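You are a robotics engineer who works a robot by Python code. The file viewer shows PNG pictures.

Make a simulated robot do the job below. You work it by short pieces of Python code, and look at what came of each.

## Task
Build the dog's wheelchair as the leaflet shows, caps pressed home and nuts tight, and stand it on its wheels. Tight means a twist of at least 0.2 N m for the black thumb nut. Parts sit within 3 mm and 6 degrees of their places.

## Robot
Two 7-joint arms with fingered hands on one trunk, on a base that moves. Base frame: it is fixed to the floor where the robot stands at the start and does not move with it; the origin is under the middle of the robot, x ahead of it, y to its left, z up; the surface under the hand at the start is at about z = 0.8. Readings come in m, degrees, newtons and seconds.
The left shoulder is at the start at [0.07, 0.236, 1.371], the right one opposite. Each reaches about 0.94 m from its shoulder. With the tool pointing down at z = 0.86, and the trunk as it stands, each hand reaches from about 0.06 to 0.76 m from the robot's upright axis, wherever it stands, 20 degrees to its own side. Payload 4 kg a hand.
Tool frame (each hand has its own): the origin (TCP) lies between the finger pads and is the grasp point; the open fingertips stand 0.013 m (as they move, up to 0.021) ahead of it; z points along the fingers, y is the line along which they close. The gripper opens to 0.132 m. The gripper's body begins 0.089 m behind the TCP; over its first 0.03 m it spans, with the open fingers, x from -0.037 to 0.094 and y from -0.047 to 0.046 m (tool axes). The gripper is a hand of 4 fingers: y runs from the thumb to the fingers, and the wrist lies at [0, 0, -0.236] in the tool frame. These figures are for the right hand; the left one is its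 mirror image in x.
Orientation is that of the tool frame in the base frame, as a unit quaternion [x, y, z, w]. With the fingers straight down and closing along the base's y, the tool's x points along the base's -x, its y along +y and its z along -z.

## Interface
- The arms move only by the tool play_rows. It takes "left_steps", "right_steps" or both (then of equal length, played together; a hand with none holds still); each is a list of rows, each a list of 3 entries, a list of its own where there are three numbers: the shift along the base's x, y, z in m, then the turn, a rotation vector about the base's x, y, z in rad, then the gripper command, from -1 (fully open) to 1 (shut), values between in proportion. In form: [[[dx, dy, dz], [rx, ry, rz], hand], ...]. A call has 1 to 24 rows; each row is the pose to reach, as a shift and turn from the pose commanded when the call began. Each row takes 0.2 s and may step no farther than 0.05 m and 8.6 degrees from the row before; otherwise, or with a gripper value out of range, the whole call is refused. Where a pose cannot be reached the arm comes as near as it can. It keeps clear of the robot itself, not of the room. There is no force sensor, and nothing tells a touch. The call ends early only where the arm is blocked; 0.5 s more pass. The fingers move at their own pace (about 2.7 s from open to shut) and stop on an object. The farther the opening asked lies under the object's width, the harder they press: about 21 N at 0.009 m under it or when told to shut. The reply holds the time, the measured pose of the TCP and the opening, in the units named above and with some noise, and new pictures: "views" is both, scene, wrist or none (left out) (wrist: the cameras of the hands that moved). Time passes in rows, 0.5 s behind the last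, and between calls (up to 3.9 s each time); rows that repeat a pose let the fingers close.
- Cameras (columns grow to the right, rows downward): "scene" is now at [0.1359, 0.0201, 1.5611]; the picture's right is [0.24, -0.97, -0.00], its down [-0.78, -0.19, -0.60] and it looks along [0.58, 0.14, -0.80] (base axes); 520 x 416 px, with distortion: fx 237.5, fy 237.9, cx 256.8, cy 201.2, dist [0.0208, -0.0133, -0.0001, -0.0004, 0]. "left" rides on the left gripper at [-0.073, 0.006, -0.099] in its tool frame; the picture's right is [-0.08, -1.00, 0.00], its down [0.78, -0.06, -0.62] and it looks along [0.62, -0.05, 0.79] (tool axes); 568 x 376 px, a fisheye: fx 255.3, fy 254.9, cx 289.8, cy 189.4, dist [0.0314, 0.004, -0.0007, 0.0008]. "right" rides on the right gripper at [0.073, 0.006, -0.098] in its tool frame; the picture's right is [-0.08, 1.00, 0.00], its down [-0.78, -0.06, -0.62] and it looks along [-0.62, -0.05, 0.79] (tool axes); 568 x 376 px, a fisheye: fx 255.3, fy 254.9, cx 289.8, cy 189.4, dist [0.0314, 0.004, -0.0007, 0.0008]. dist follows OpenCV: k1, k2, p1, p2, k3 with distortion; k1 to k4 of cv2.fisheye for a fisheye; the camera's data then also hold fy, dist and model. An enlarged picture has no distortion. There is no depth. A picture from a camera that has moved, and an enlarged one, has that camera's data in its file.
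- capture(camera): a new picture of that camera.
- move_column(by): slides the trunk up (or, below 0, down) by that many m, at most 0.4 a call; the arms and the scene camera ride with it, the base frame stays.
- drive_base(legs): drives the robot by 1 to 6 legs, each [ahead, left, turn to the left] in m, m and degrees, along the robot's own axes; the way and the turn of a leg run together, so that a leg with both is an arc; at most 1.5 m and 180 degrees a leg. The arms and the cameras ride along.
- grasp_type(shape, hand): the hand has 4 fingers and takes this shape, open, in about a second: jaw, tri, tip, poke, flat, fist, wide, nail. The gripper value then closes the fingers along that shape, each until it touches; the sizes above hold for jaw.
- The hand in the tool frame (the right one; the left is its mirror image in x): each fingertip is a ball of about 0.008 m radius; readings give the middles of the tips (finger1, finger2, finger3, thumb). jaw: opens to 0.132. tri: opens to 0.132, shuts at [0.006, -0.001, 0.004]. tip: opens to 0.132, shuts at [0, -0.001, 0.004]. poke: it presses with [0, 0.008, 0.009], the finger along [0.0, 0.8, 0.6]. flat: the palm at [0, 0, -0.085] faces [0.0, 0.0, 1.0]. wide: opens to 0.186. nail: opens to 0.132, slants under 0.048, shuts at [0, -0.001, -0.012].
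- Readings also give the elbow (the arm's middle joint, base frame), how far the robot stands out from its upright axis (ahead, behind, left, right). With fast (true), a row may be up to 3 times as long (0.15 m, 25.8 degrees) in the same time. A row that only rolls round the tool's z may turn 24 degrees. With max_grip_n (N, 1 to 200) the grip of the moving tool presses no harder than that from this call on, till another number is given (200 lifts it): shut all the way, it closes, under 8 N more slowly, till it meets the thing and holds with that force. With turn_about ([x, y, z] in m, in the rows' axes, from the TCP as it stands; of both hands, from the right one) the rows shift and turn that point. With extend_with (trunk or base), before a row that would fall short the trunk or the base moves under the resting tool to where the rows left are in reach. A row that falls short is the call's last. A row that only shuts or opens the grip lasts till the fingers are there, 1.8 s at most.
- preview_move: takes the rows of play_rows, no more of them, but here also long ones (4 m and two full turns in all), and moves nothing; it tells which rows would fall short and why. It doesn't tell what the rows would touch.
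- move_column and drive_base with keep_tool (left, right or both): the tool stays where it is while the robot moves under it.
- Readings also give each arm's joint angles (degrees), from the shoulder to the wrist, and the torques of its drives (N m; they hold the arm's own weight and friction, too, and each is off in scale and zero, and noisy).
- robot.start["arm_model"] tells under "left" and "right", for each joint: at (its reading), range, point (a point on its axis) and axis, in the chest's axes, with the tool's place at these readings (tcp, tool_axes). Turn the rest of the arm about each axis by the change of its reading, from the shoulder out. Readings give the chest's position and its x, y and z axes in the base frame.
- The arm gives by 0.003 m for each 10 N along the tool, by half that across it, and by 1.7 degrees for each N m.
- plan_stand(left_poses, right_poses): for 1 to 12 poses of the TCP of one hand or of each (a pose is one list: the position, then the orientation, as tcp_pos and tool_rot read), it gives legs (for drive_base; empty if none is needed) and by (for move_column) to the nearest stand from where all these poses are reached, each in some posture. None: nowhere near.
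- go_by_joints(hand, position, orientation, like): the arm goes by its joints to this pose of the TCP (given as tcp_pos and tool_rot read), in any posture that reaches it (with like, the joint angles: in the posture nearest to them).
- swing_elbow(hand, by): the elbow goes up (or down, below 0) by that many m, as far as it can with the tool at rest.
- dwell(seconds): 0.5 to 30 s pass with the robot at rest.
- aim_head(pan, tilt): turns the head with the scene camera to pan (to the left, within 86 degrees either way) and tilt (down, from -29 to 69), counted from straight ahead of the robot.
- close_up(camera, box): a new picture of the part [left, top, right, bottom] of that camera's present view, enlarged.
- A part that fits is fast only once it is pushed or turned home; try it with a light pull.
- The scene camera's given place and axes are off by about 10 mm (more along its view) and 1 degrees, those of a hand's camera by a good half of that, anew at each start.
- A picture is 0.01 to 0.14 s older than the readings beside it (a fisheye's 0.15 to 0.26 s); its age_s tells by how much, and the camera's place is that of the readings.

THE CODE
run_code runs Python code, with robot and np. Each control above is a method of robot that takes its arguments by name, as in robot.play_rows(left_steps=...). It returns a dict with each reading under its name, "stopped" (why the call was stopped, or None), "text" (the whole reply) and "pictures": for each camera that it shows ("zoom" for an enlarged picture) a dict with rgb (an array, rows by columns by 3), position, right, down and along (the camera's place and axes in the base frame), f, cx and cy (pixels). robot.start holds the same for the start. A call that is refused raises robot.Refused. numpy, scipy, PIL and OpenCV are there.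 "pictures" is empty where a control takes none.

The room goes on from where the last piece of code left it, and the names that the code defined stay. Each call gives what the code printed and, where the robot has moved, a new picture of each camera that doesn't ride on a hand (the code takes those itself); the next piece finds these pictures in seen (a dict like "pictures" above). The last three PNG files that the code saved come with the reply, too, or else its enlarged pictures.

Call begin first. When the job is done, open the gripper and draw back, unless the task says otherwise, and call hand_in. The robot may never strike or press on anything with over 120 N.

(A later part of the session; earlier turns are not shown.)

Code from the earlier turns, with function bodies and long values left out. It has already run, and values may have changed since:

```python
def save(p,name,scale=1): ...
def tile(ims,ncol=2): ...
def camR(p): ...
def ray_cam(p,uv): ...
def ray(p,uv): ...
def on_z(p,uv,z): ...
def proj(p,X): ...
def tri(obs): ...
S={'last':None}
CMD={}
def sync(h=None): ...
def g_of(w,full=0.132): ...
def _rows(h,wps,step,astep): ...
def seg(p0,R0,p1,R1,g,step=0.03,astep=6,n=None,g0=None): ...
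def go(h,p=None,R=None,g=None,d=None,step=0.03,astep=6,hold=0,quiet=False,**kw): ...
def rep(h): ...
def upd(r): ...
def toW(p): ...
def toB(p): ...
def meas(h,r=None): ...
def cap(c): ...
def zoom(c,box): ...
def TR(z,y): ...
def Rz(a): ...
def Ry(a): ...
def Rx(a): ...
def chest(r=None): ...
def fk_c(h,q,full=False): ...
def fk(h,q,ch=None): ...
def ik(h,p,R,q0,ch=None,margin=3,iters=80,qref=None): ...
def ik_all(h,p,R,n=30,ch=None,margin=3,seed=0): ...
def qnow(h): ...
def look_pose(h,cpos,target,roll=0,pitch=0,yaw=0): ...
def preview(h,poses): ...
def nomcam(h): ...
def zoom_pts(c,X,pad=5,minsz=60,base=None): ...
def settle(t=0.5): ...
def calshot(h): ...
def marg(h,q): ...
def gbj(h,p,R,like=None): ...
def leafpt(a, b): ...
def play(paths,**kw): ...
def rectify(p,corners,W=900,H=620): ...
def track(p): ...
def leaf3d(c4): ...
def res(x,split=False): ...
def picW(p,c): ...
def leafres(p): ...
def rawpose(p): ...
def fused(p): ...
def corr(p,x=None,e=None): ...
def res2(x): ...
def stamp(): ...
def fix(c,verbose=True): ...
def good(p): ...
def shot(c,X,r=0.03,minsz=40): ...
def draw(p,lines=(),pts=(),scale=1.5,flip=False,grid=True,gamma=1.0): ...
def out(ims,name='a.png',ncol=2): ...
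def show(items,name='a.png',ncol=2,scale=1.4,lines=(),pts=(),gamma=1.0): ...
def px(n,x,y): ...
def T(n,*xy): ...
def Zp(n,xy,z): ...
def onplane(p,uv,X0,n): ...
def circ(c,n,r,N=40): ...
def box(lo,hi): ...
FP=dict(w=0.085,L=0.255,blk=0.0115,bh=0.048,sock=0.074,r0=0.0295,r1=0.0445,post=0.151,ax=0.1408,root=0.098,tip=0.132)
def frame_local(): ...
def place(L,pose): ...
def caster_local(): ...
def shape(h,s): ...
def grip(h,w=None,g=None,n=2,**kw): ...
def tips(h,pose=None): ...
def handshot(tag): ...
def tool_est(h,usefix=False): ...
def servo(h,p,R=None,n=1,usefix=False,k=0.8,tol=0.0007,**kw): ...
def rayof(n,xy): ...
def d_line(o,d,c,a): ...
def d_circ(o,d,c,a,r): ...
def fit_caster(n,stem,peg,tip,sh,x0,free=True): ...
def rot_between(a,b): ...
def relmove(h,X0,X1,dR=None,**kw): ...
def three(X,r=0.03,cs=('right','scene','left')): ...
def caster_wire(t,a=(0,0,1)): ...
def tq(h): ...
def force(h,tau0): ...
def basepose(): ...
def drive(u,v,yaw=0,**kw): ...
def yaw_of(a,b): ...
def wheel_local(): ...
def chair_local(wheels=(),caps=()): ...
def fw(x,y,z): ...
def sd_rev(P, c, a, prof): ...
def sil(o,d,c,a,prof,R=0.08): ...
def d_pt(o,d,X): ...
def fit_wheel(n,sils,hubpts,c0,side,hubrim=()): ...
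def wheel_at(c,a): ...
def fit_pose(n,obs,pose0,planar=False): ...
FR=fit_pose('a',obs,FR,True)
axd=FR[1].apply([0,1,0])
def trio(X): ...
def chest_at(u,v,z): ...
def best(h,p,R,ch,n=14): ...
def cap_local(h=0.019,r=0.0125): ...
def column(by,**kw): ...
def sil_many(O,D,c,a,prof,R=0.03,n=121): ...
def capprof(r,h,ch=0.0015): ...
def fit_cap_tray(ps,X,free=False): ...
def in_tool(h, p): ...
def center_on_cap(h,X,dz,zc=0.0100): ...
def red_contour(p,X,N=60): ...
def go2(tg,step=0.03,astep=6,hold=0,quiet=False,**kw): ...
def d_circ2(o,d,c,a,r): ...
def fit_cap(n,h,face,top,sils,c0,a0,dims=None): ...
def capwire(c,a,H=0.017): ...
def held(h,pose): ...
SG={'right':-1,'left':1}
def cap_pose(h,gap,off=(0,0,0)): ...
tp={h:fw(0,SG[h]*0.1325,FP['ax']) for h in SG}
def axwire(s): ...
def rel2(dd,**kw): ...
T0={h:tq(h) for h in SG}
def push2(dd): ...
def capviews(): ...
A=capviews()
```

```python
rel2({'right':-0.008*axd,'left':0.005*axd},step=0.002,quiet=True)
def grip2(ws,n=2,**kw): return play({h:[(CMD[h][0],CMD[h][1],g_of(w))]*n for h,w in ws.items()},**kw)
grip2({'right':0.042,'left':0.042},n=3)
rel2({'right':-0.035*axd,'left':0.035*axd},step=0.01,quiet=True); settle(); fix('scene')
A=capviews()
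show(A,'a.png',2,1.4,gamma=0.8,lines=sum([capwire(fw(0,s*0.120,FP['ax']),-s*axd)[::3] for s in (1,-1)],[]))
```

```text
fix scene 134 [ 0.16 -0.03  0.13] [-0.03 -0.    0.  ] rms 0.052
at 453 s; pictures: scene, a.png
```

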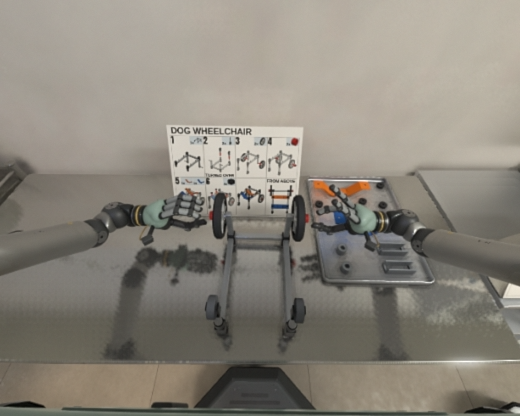

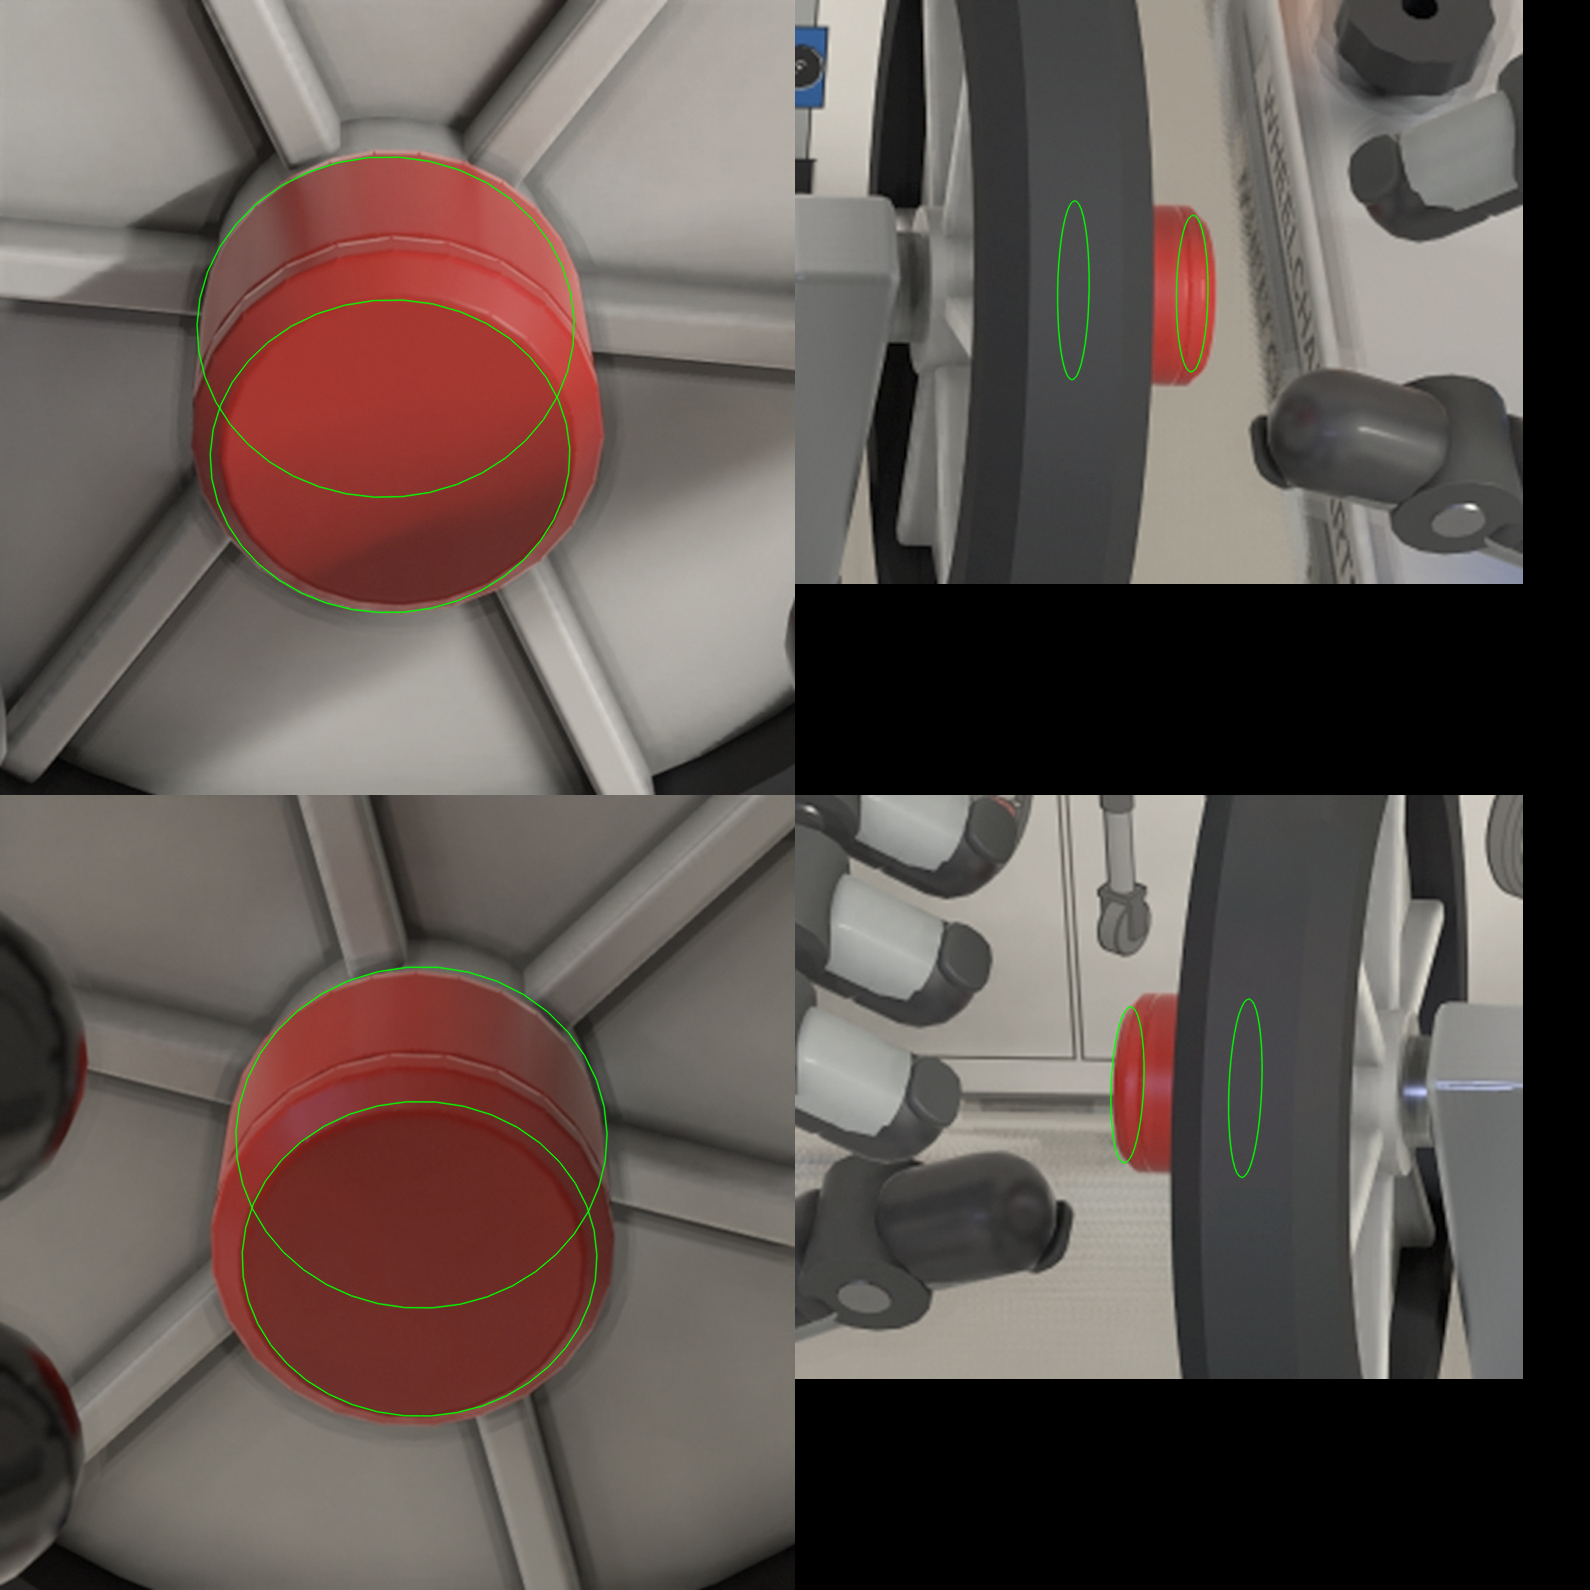

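```python
FR=(FR[0]+np.array([0,-0.0006,0]),FR[1])
grip2({'right':0.0,'left':0.0},n=3); print(S['last']['right_fingertips'],S['last']['left_fingertips'])
for h in SG:
    R=TR(-SG[h]*axd,[0,0,1]); servo(h,fw(0,SG[h]*(0.137+0.013+0.004),FP['ax'])+[0,0,0.001],R,n=1,step=0.01)
rel2({h:-SG[h]*0.001*axd for h in SG},quiet=True)
T0={h:tq(h) for h in SG}
def push2(dd):
    r=rel2({h:-SG[h]*dd*axd for h in SG},step=0.0015,quiet=True); s=''
    for h in SG:
        s+=f" | {h} tcp {(FR[1].inv().apply(meas(h)[0]-FR[0])-[0,0,FP['ax']]).round(4)} lag {((CMD[h][0]-meas(h)[0])@axd*1000):.1f} F {force(h,T0[h]).round(1)}"
    print(s); return max(abs(force(h,T0[h])[1]) for h in SG)
for k in range(9):
    if push2(0.002)>23: break
settle(); fix('scene'); A=capviews(); print(S['last']['right_fingertips'],S['last']['left_fingertips'])
show(A,'a.png',2,1.2,gamma=0.8,lines=sum([capwire(fw(0,s*0.120,FP['ax']),-s*axd)[::3] for s in (1,-1)],[]))
```

```text
[[0.0223, 0.0929, -0.0044], [0.0, 0.0063, 0.0054], [-0.0228, 0.0951, -0.0056], [0.0003, -0.0056, 0.0031]] [[-0.0231, -0.0011, 0.0019], [-0.0005, 0.0085, 0.0065], [0.0227, -0.0007, 0.0023], [0.0001, -0.0017, 0.0022]]
right servo [0.5816 0.0133 0.9388] err [-1.3  0.2  1.3] [ 0.16 -0.05 -0.03] q [  63.6   53.5 -111.3   76.3   32.8   64.7   76.3]
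left servo [0.5863 0.3212 0.9388] err [-0.2  0.5 -0.2] [-0.12 -0.09 -0.1 ] q [  62.8   50.9 -108.5   73.4   29.2   67.4   75.1]
 | right tcp [-0.0005 -0.1529  0.0015] lag 1.9 F [ 0.6  2.1 -0. ] | left tcp [-0.0005  0.1529  0.0003] lag -1.9 F [ 1.  -2.4 -0.7]
 | right tcp [-0.0005 -0.1527  0.0016] lag 3.7 F [1.3 5.9 1.3] | left tcp [-0.0005  0.1525  0.0002] lag -3.5 F [ 2.3 -6.7 -1.4]
 | right tcp [-0.0004 -0.1529  0.0016] lag 5.9 F [2.1 9.6 0.3] | left tcp [-0.0004  0.1512 -0.0001] lag -4.2 F [  2.6 -10.9  -1.8]
 | right tcp [-0.0003 -0.1528  0.0014] lag 7.8 F [ 3.4 14.4 -2.4] | left tcp [-0.0004  0.151  -0.    ] lag -6.0 F [  1.  -11.7  -2.2]
 | right tcp [ 0.0013 -0.1516  0.0007] lag 8.6 F [ 2.1 15.9 -2.4] | left tcp [ 0.0002  0.1513 -0.    ] lag -8.3 F [  0.2 -16.2  -1.1]
 | right tcp [ 0.0016 -0.1516  0.0006] lag 10.6 F [ 4.3 20.4 -4. ] | left tcp [0.0001 0.1513 0.0001] lag -10.3 F [  1.6 -19.9  -1.6]
 | right tcp [ 0.002  -0.1511  0.0005] lag 12.1 F [ 4.2 22.7 -3.7] | left tcp [ 0.0001  0.1508 -0.0002] lag -11.8 F [ -1.4 -21.3  -1.2]
 | right tcp [ 0.002  -0.151   0.0006] lag 14.0 F [ 4.2 26.3 -1.6] | left tcp [-0.0005  0.1511  0.0009] lag -14.1 F [  3.7 -26.6  -3.5]
fix scene 136 [ 0.11 -0.08  0.2 ] [-0.03 -0.    0.  ] rms 0.055
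[[0.0234, 0.0761, 0.003], [-0.0003, 0.0054, 0.0038], [-0.0229, 0.0779, 0.0043], [0.0008, -0.0044, 0.002]] [[-0.0237, -0.0041, 0.001], [0.0001, 0.0114, 0.0065], [0.0236, -0.0028, -0.0002], [-0.0001, 0.0024, -0.0001]]
at 470 s; pictures: scene, a.png
```

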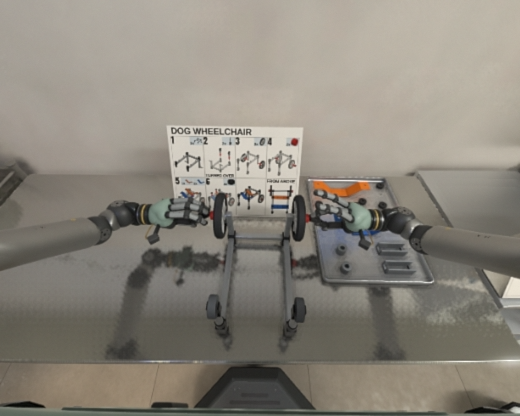

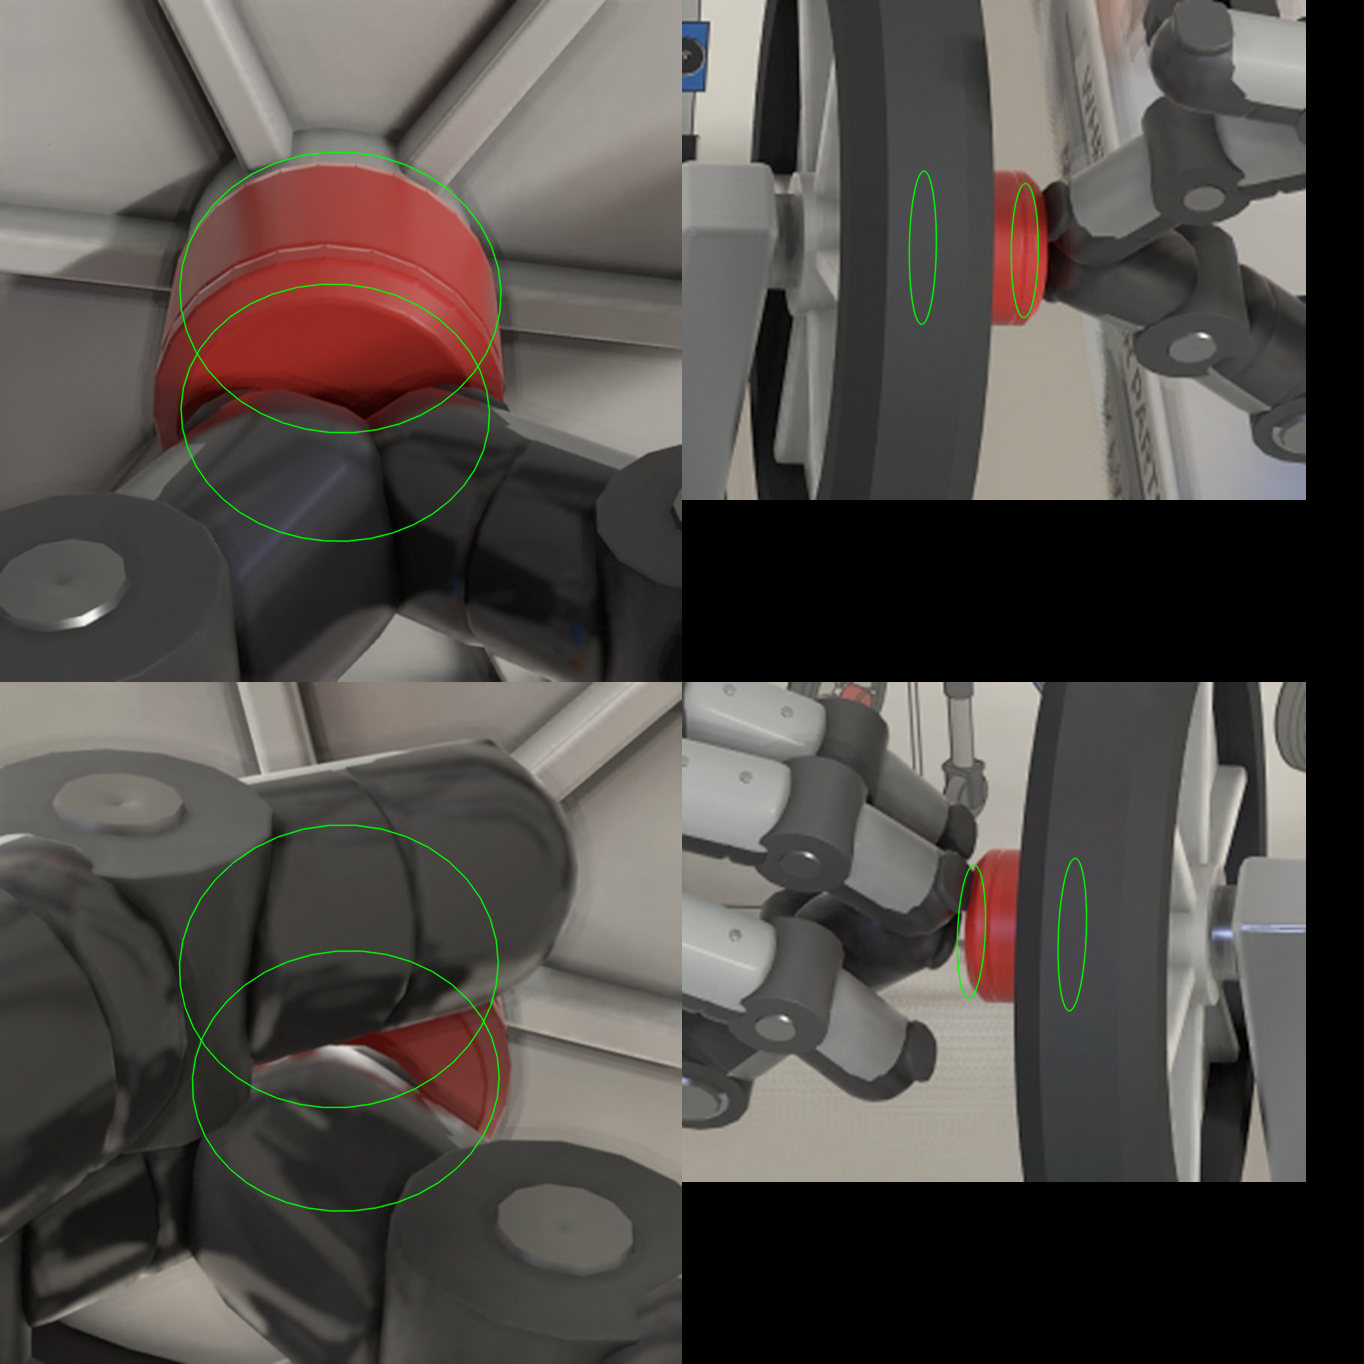

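```python
rel2({h:SG[h]*0.028*axd for h in SG},step=0.004,quiet=True)
grip2({'right':0.042,'left':0.042},n=3); settle(); fix('scene')
A0=capviews()
def cap_center(p,s):
    X=fw(0,s*0.1285,FP['ax']); return X
FR=(FR[0]+np.array([0.0005,-0.001,0]),FR[1])
for h in SG:
    R=TR(-SG[h]*axd,[0,0,1])*Rx(-2); servo(h,fw(0,SG[h]*(0.120+0.0105+0.0045),FP['ax'])+[0,0,0.001],R,n=1,step=0.01)
grip2({'right':0.012,'left':0.012},n=3); settle(); A1=capviews()
rel2({h:SG[h]*0.0005*axd for h in SG},quiet=True); T0={h:tq(h) for h in SG}
for k in range(4):
    if push2(-0.0015)>5: break
settle(); A2=capviews()
show([A1[1],A1[3],A2[1],A2[3]],'a.png',2,1.2,gamma=0.8,lines=sum([capwire(fw(0,s*0.120,FP['ax']),-s*axd)[::3] for s in (1,-1)],[]))
show([A1[0],A1[2],A2[0],A2[2]],'b.png',4,0.8,gamma=0.8)
```

```text
fix scene 134 [ 0.11 -0.15  0.12] [-0.01 -0.01  0.  ] rms 0.051
right servo [0.5824 0.0313 0.9388] err [-0.2 -0.2 -0.7] [ 0.19 -0.31  0.05] q [  61.3   51.  -109.8   75.    35.6   64.3   77.6]
left servo [0.5865 0.3012 0.9388] err [-0.1  0.8  0.2] [-0.13 -0.11  0.04] q [  60.4   49.3 -105.7   73.6   28.5   66.5   74.1]
 | right tcp [-0.0009 -0.1351 -0.0002] lag -1.9 F [-1.8 -2.4  0.5] | left tcp [ 0.0001  0.1352 -0.0011] lag 1.8 F [-1.2  3.3  0.4]
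 | right tcp [-0.001  -0.1347 -0.0002] lag -3.8 F [-1.  -3.1  0.3] | left tcp [-0.0006  0.1357 -0.0008] lag 2.8 F [ 0.2  3.6 -0.3]
 | right tcp [-0.0005 -0.1401  0.0004] lag 0.1 F [ 0.3  3.8 -1.9] | left tcp [0.0003 0.1399 0.0016] lag 0.1 F [-0.2 -0.4  0.8]
 | right tcp [-0.001  -0.1414  0.001 ] lag -0.1 F [-0.5  2.1 -1. ] | left tcp [-0.0012  0.1422  0.0016] lag -0.7 F [ 1.  -1.7  0.8]
at 486 s; pictures: scene, a.png, b.png
```

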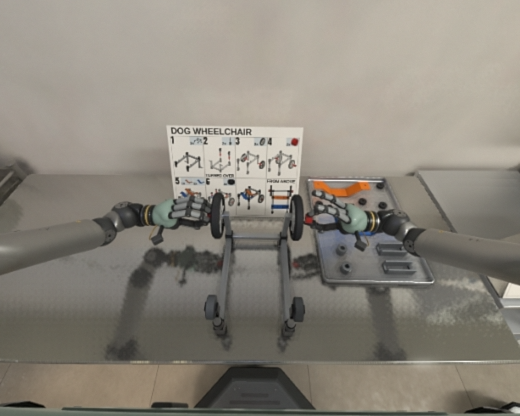

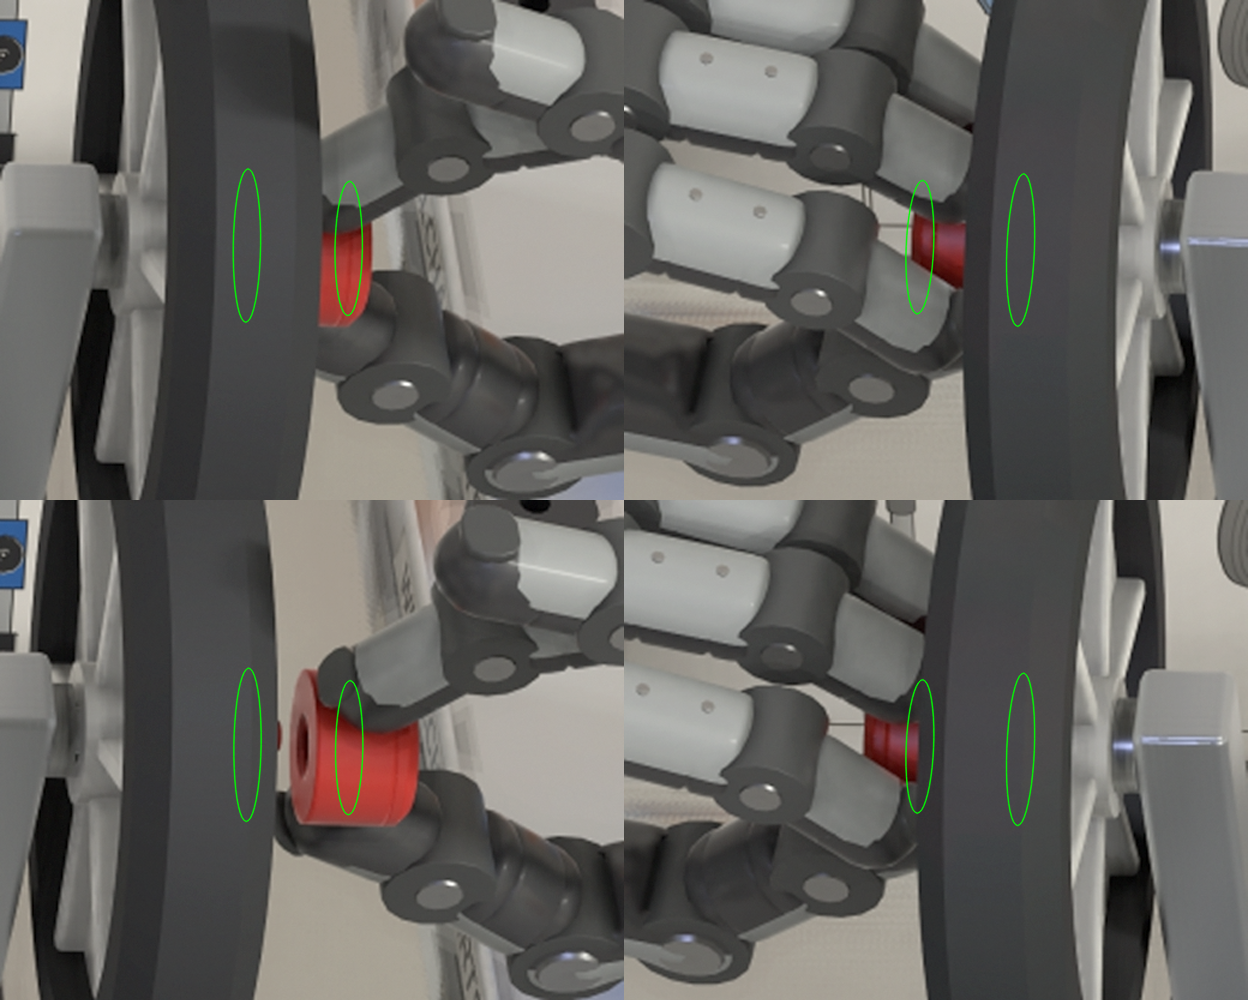

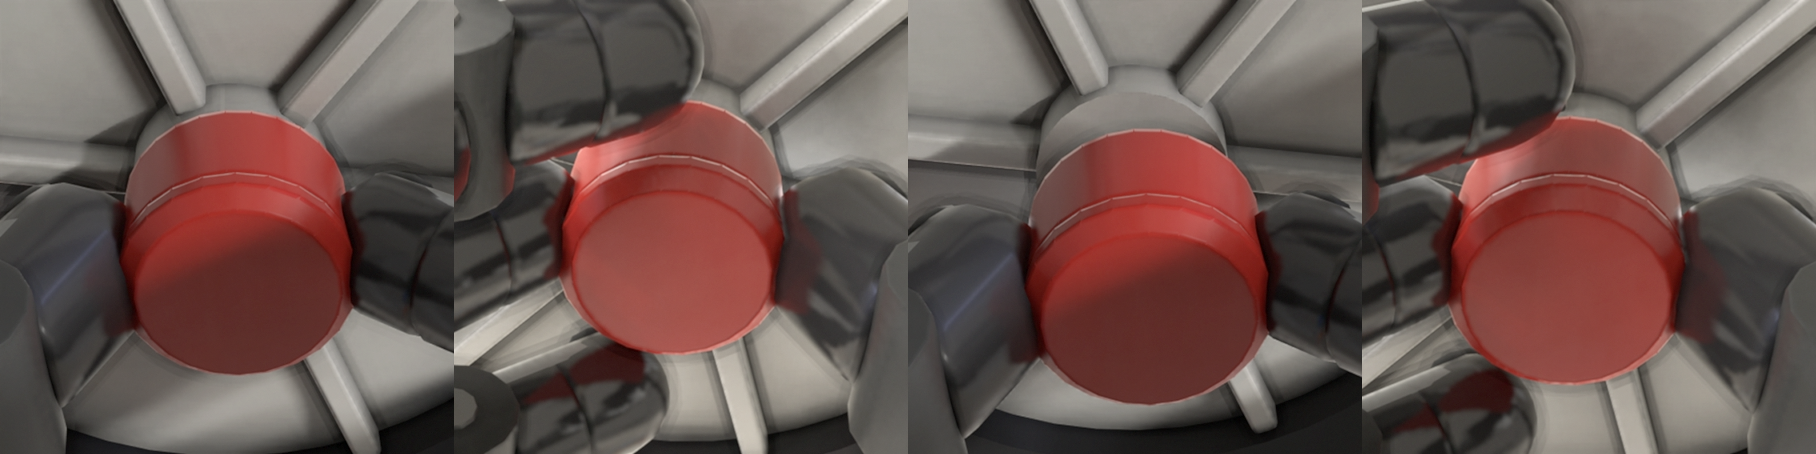

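```python
go('right',d=[0.0013,0,0],quiet=True); go('right',d=0.001*axd,quiet=True); settle(); fix('scene')
B0=shot('scene',[tp['right']+0.005*axd],0.015,minsz=30)
T0={h:tq(h) for h in SG}
for k in range(5):
    go('right',d=0.003*axd,step=0.0015,quiet=True); print(FR[1].inv().apply(meas('right')[0]-FR[0]),force('right',T0['right']).round(1),force('left',T0['left']).round(1))
    if force('right',T0['right'])[1]>5: break
settle(); A2=capviews()
show([B0,A2[1],A2[0],A2[3]],'a.png',2,1.2,gamma=0.8)
```

```text
fix scene 132 [ 0.14 -0.    0.11] [-0.02  0.    0.  ] rms 0.051
[ 0.0009 -0.1377  0.1418] [ 0.1  0.4 -0.2] [ 0.4 -0.3 -0.3]
[ 0.0018 -0.1348  0.1414] [-0.9  1.1  0.8] [ 1.3 -1.  -0.3]
[ 0.0008 -0.1317  0.1417] [-0.3  0.8  1. ] [ 0.6 -0.8  0.7]
[ 0.0013 -0.1277  0.1412] [ 0.6  1.  -0.1] [ 0.6 -1.5 -0.6]
[ 0.0023 -0.1251  0.1419] [1.7 2.3 0.7] [ 0.  -1.5 -0.6]
at 492 s; pictures: scene, a.png
```

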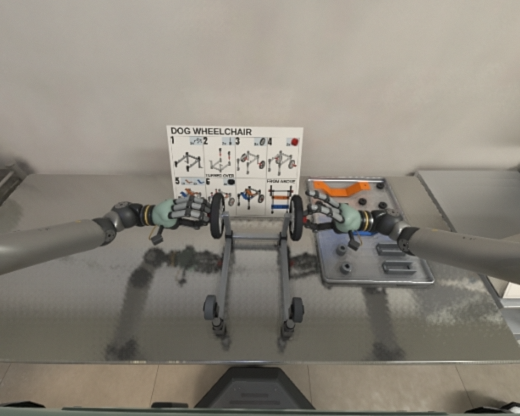

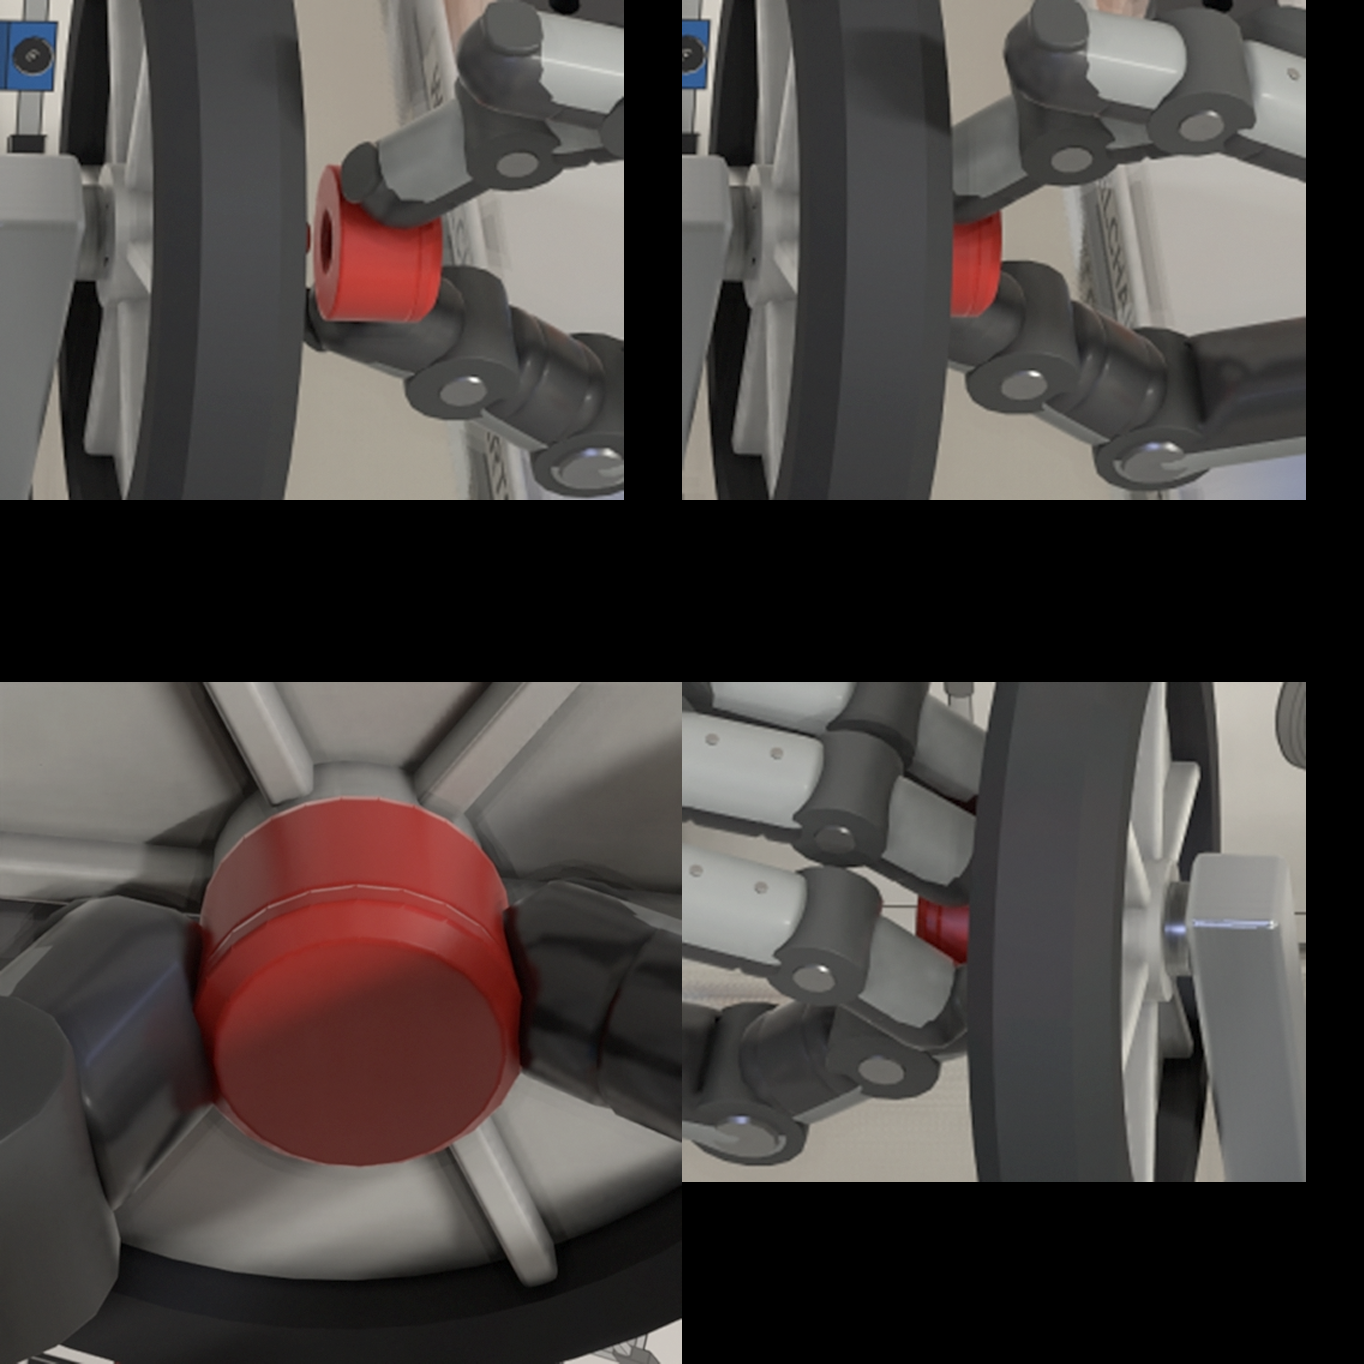

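```python
FR=(FR[0]+np.array([0.0008,0.0085,0]),FR[1])
for k in range(4):
    if push2(0.0015)>9: break
lag={h:abs((CMD[h][0]-meas(h)[0])@axd) for h in SG}
rel2({h:SG[h]*(np.mean(list(lag.values()))-0.001)*axd for h in SG},step=0.002,quiet=True)
grip2({'right':0.042,'left':0.042},n=3)
rel2({h:SG[h]*0.035*axd for h in SG},step=0.01,quiet=True); settle(); fix('scene')
tp={h:fw(0,SG[h]*0.1325,FP['ax']) for h in SG}
A=capviews()
show(A,'a.png',2,1.2,gamma=0.8,lines=sum([capwire(fw(0,s*0.120,FP['ax']),-s*axd)[::3] for s in (1,-1)],[]))
```

```text
| right tcp [ 0.0018 -0.1336  0.001 ] lag 1.1 F [-0.4  3.4  1.5] | left tcp [-0.0016  0.1328  0.002 ] lag -1.3 F [-0.2 -4.2 -0.2]
 | right tcp [ 0.0017 -0.1335  0.0009] lag 2.5 F [ 0.5  6.5 -0.2] | left tcp [-0.001   0.1342  0.0007] lag -4.2 F [ 0.3 -6.   0.3]
 | right tcp [ 0.0012 -0.1337 -0.0005] lag 4.2 F [0.8 7.4 0.1] | left tcp [0.0001 0.1326 0.0001] lag -4.1 F [-0.8 -6.8 -0.5]
 | right tcp [ 0.0012 -0.1336 -0.0005] lag 5.6 F [ 1.8  9.7 -1. ] | left tcp [0.0005 0.1322 0.0002] lag -5.2 F [-0.5 -9.   0.5]
fix scene 132 [0.14 0.   0.15] [-0.02 -0.    0.01] rms 0.05
at 500 s; pictures: scene, a.png
```

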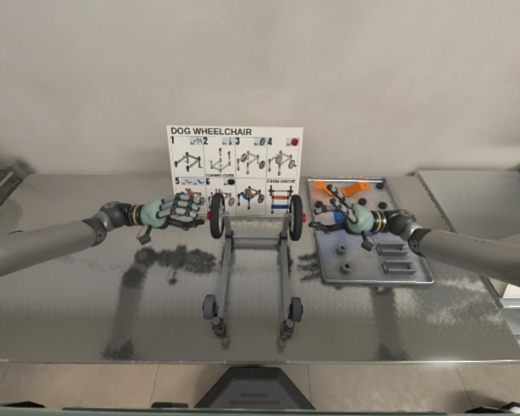

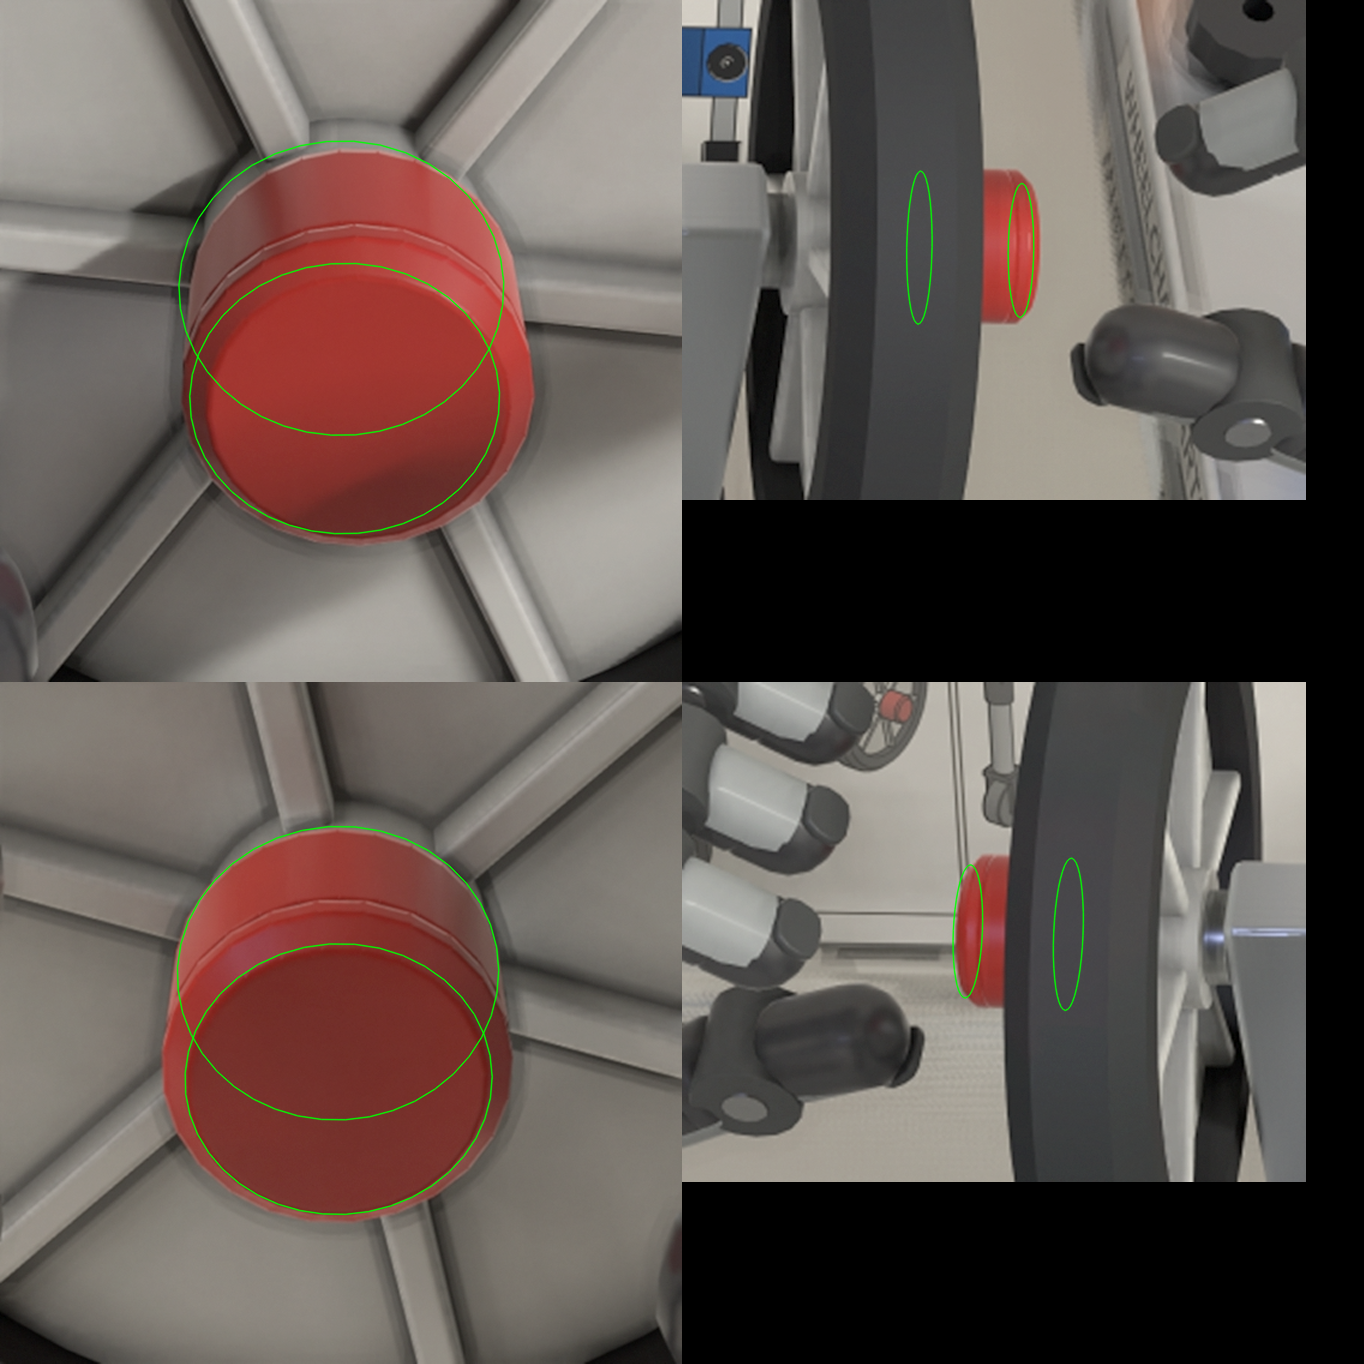

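```python
FR=(FR[0]+np.array([0.0003,-0.0004,0]),FR[1])
grip2({'right':0.0,'left':0.004},n=3)
for h in SG:
    R=TR(-SG[h]*axd,[0,0,1]); servo(h,fw(0,SG[h]*(0.137+0.013+0.005),FP['ax'])+[0,0,0.0 if h=='right' else -0.002],R,n=1,step=0.01)
rel2({h:-SG[h]*0.001*axd for h in SG},quiet=True); T0={h:tq(h) for h in SG}
for k in range(8):
    if push2(0.003 if k<4 else 0.002)>25: break
settle(); A=capviews()
rel2({h:SG[h]*0.028*axd for h in SG},step=0.004,quiet=True)
grip2({'right':0.042,'left':0.042},n=3); settle(); fix('scene'); A0=capviews()
show([A[1],A[3],A0[1],A0[3]],'a.png',2,1.2,gamma=0.8,lines=sum([capwire(fw(0,s*0.120,FP['ax']),-s*axd)[::3] for s in (1,-1)],[]))
```

```text
right servo [0.5832 0.0194 0.9378] err [-0.4 -1.1 -0.1] [-0.1  -0.16  0.07] q [  63.6   52.6 -111.3   75.9   32.2   64.2   75.6]
left servo [0.588  0.3293 0.9358] err [-0.1  0.  -0. ] [ 0.05 -0.33 -0.01] q [  62.7   50.5 -109.8   71.3   32.9   68.4   77.6]
 | right tcp [ 0.0008 -0.1518  0.0009] lag 0.8 F [ 0.1 -0.8 -0.4] | left tcp [-0.0005  0.1527 -0.0028] lag -1.7 F [-0.2 -0.4 -1.2]
 | right tcp [ 0.001  -0.1514  0.0006] lag 3.4 F [ 1.3  4.5 -1.3] | left tcp [ 0.0002  0.151  -0.0024] lag -3.0 F [-1.1 -3.7 -1. ]
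 | right tcp [ 0.0005 -0.1512  0.0011] lag 6.2 F [ 1.1  9.3 -1.5] | left tcp [ 0.0001  0.1508 -0.0024] lag -5.8 F [ -0.5 -12.2  -3.6]
 | right tcp [ 0.0004 -0.1511  0.0008] lag 9.1 F [ 1.8 15.7 -4.7] | left tcp [ 0.0001  0.1497 -0.0017] lag -7.7 F [  3.  -18.   -4.3]
 | right tcp [ 0.0004 -0.151   0.0008] lag 11.0 F [ 2.4 17.  -2.8] | left tcp [ 0.0008  0.1509 -0.0012] lag -10.9 F [  0.3 -21.1  -2.4]
 | right tcp [ 0.0006 -0.1509  0.0006] lag 12.9 F [ 5.2 22.4 -4. ] | left tcp [ 0.0008  0.1513 -0.0015] lag -13.3 F [  1.2 -26.3  -4.5]
fix scene 131 [0.14 0.04 0.21] [-0.02  0.    0.01] rms 0.056
at 517 s; pictures: scene, a.png
```

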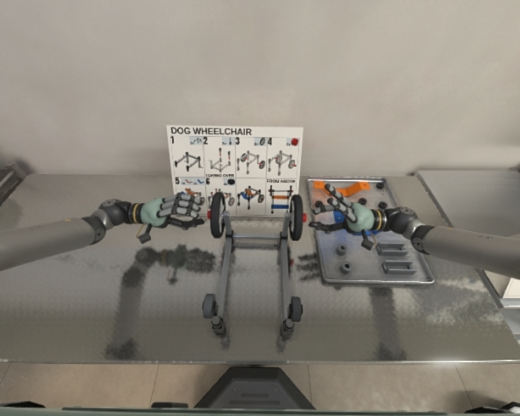

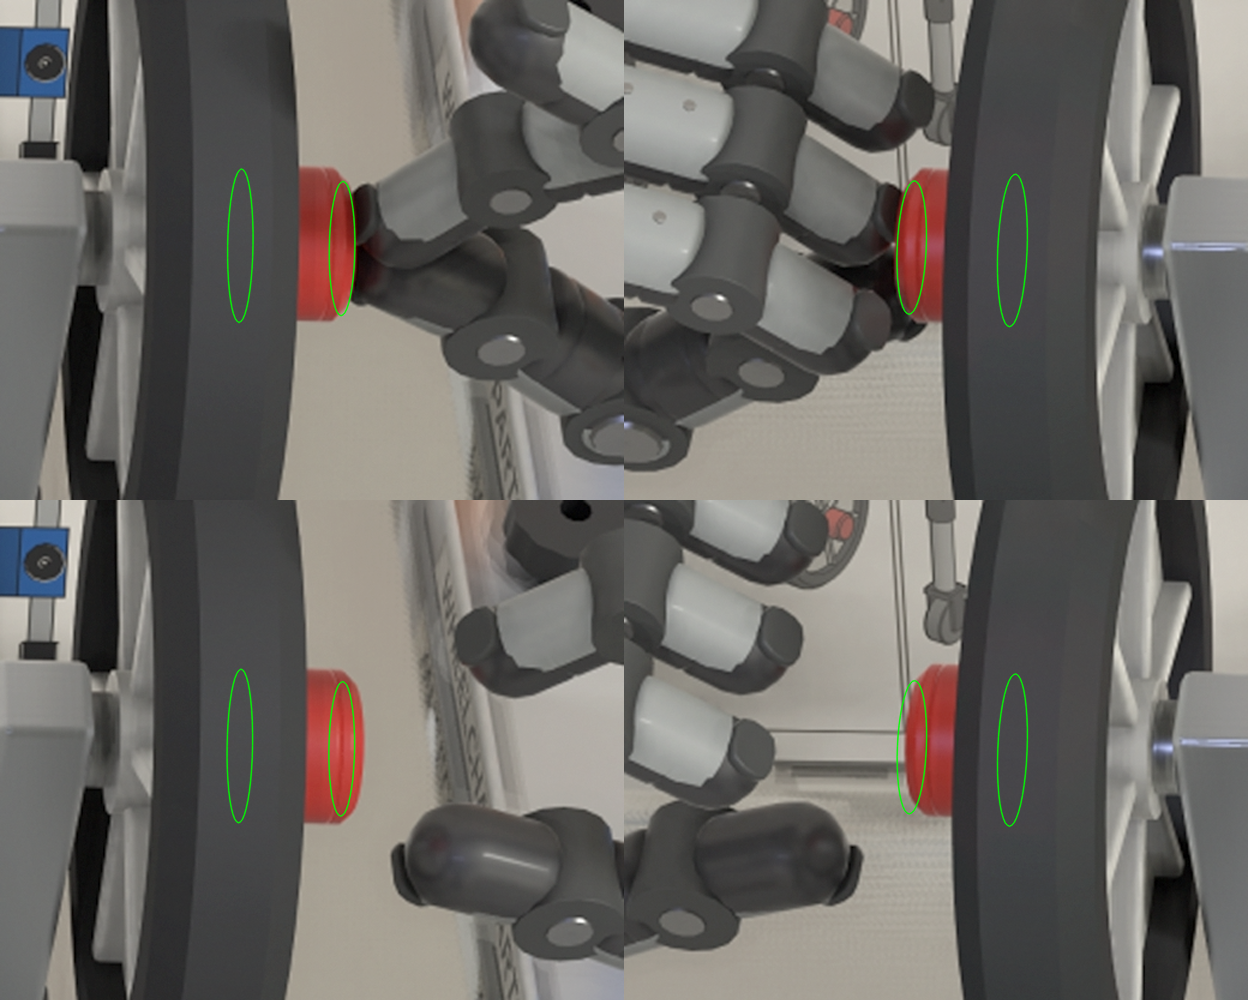

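```python
FR=(FR[0]+np.array([0.0004,-0.0015,0]),FR[1])
for h in SG:
    R=TR(-SG[h]*axd,[0,0,1])*Rx(-2); servo(h,fw(0,SG[h]*(0.120+0.0105+0.0045),FP['ax'])+[0,0,0.001],R,n=1,step=0.01)
grip2({'right':0.012,'left':0.012},n=3); settle(); A1=capviews(); T0={h:tq(h) for h in SG}
push2(-0.002); settle(); A2=capviews(); print({h:force(h,T0[h]).round(1) for h in SG})
push2(0.002); push2(0.002); push2(0.002); rel2({h:SG[h]*0.0035*axd for h in SG},step=0.002,quiet=True)
grip2({'right':0.045,'left':0.045},n=3)
rel2({h:SG[h]*0.05*axd for h in SG},step=0.01,quiet=True); settle(); fix('scene'); A0=capviews()
show([A1[1],A1[3],A2[1],A2[3],A0[1],A0[3]],'a.png',2,1.0,gamma=0.8,lines=sum([capwire(fw(0,s*0.120,FP['ax']),-s*axd)[::3] for s in (1,-1)],[]))
```

```text
right servo [0.5839 0.0379 0.9388] err [0.  0.4 0.5] [ 0.18  0.05 -0.15] q [  61.7   50.7 -109.9   75.9   34.4   63.    77.1]
left servo [0.588  0.3078 0.9388] err [-0.8  1.1  0.3] [-0.17 -0.14 -0.19] q [  60.7   49.  -106.8   72.    31.8   67.6   76.8]
 | right tcp [-0.0001 -0.1344  0.0011] lag -2.6 F [ 0.2 -1.2  0.1] | left tcp [ 0.0001  0.1345 -0.0002] lag 2.5 F [-0.9  3.   0.4]
{'right': array([-0.7, -1.8,  0.4]), 'left': array([-0.3,  2.5, -0.7])}
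 | right tcp [ 0.0001 -0.1343  0.0007] lag -0.7 F [-0.2 -0.2  0. ] | left tcp [ 0.0001  0.134  -0.0003] lag 1.0 F [-0.6 -1.8 -1.1]
 | right tcp [-0.0001 -0.1327  0.0004] lag -0.3 F [ 0.9  5.1 -0.7] | left tcp [ 0.002   0.1339 -0.0005] lag -0.9 F [ 0.3 -5.6  1.1]
 | right tcp [-0.0009 -0.1343  0.0013] lag 3.3 F [ 0.9  7.2 -1.4] | left tcp [0.0015 0.1339 0.0009] lag -2.9 F [-0.1 -9.6 -1.2]
fix scene 133 [0.16 0.03 0.27] [-0.03  0.    0.  ] rms 0.055
at 534 s; pictures: scene, a.png
```

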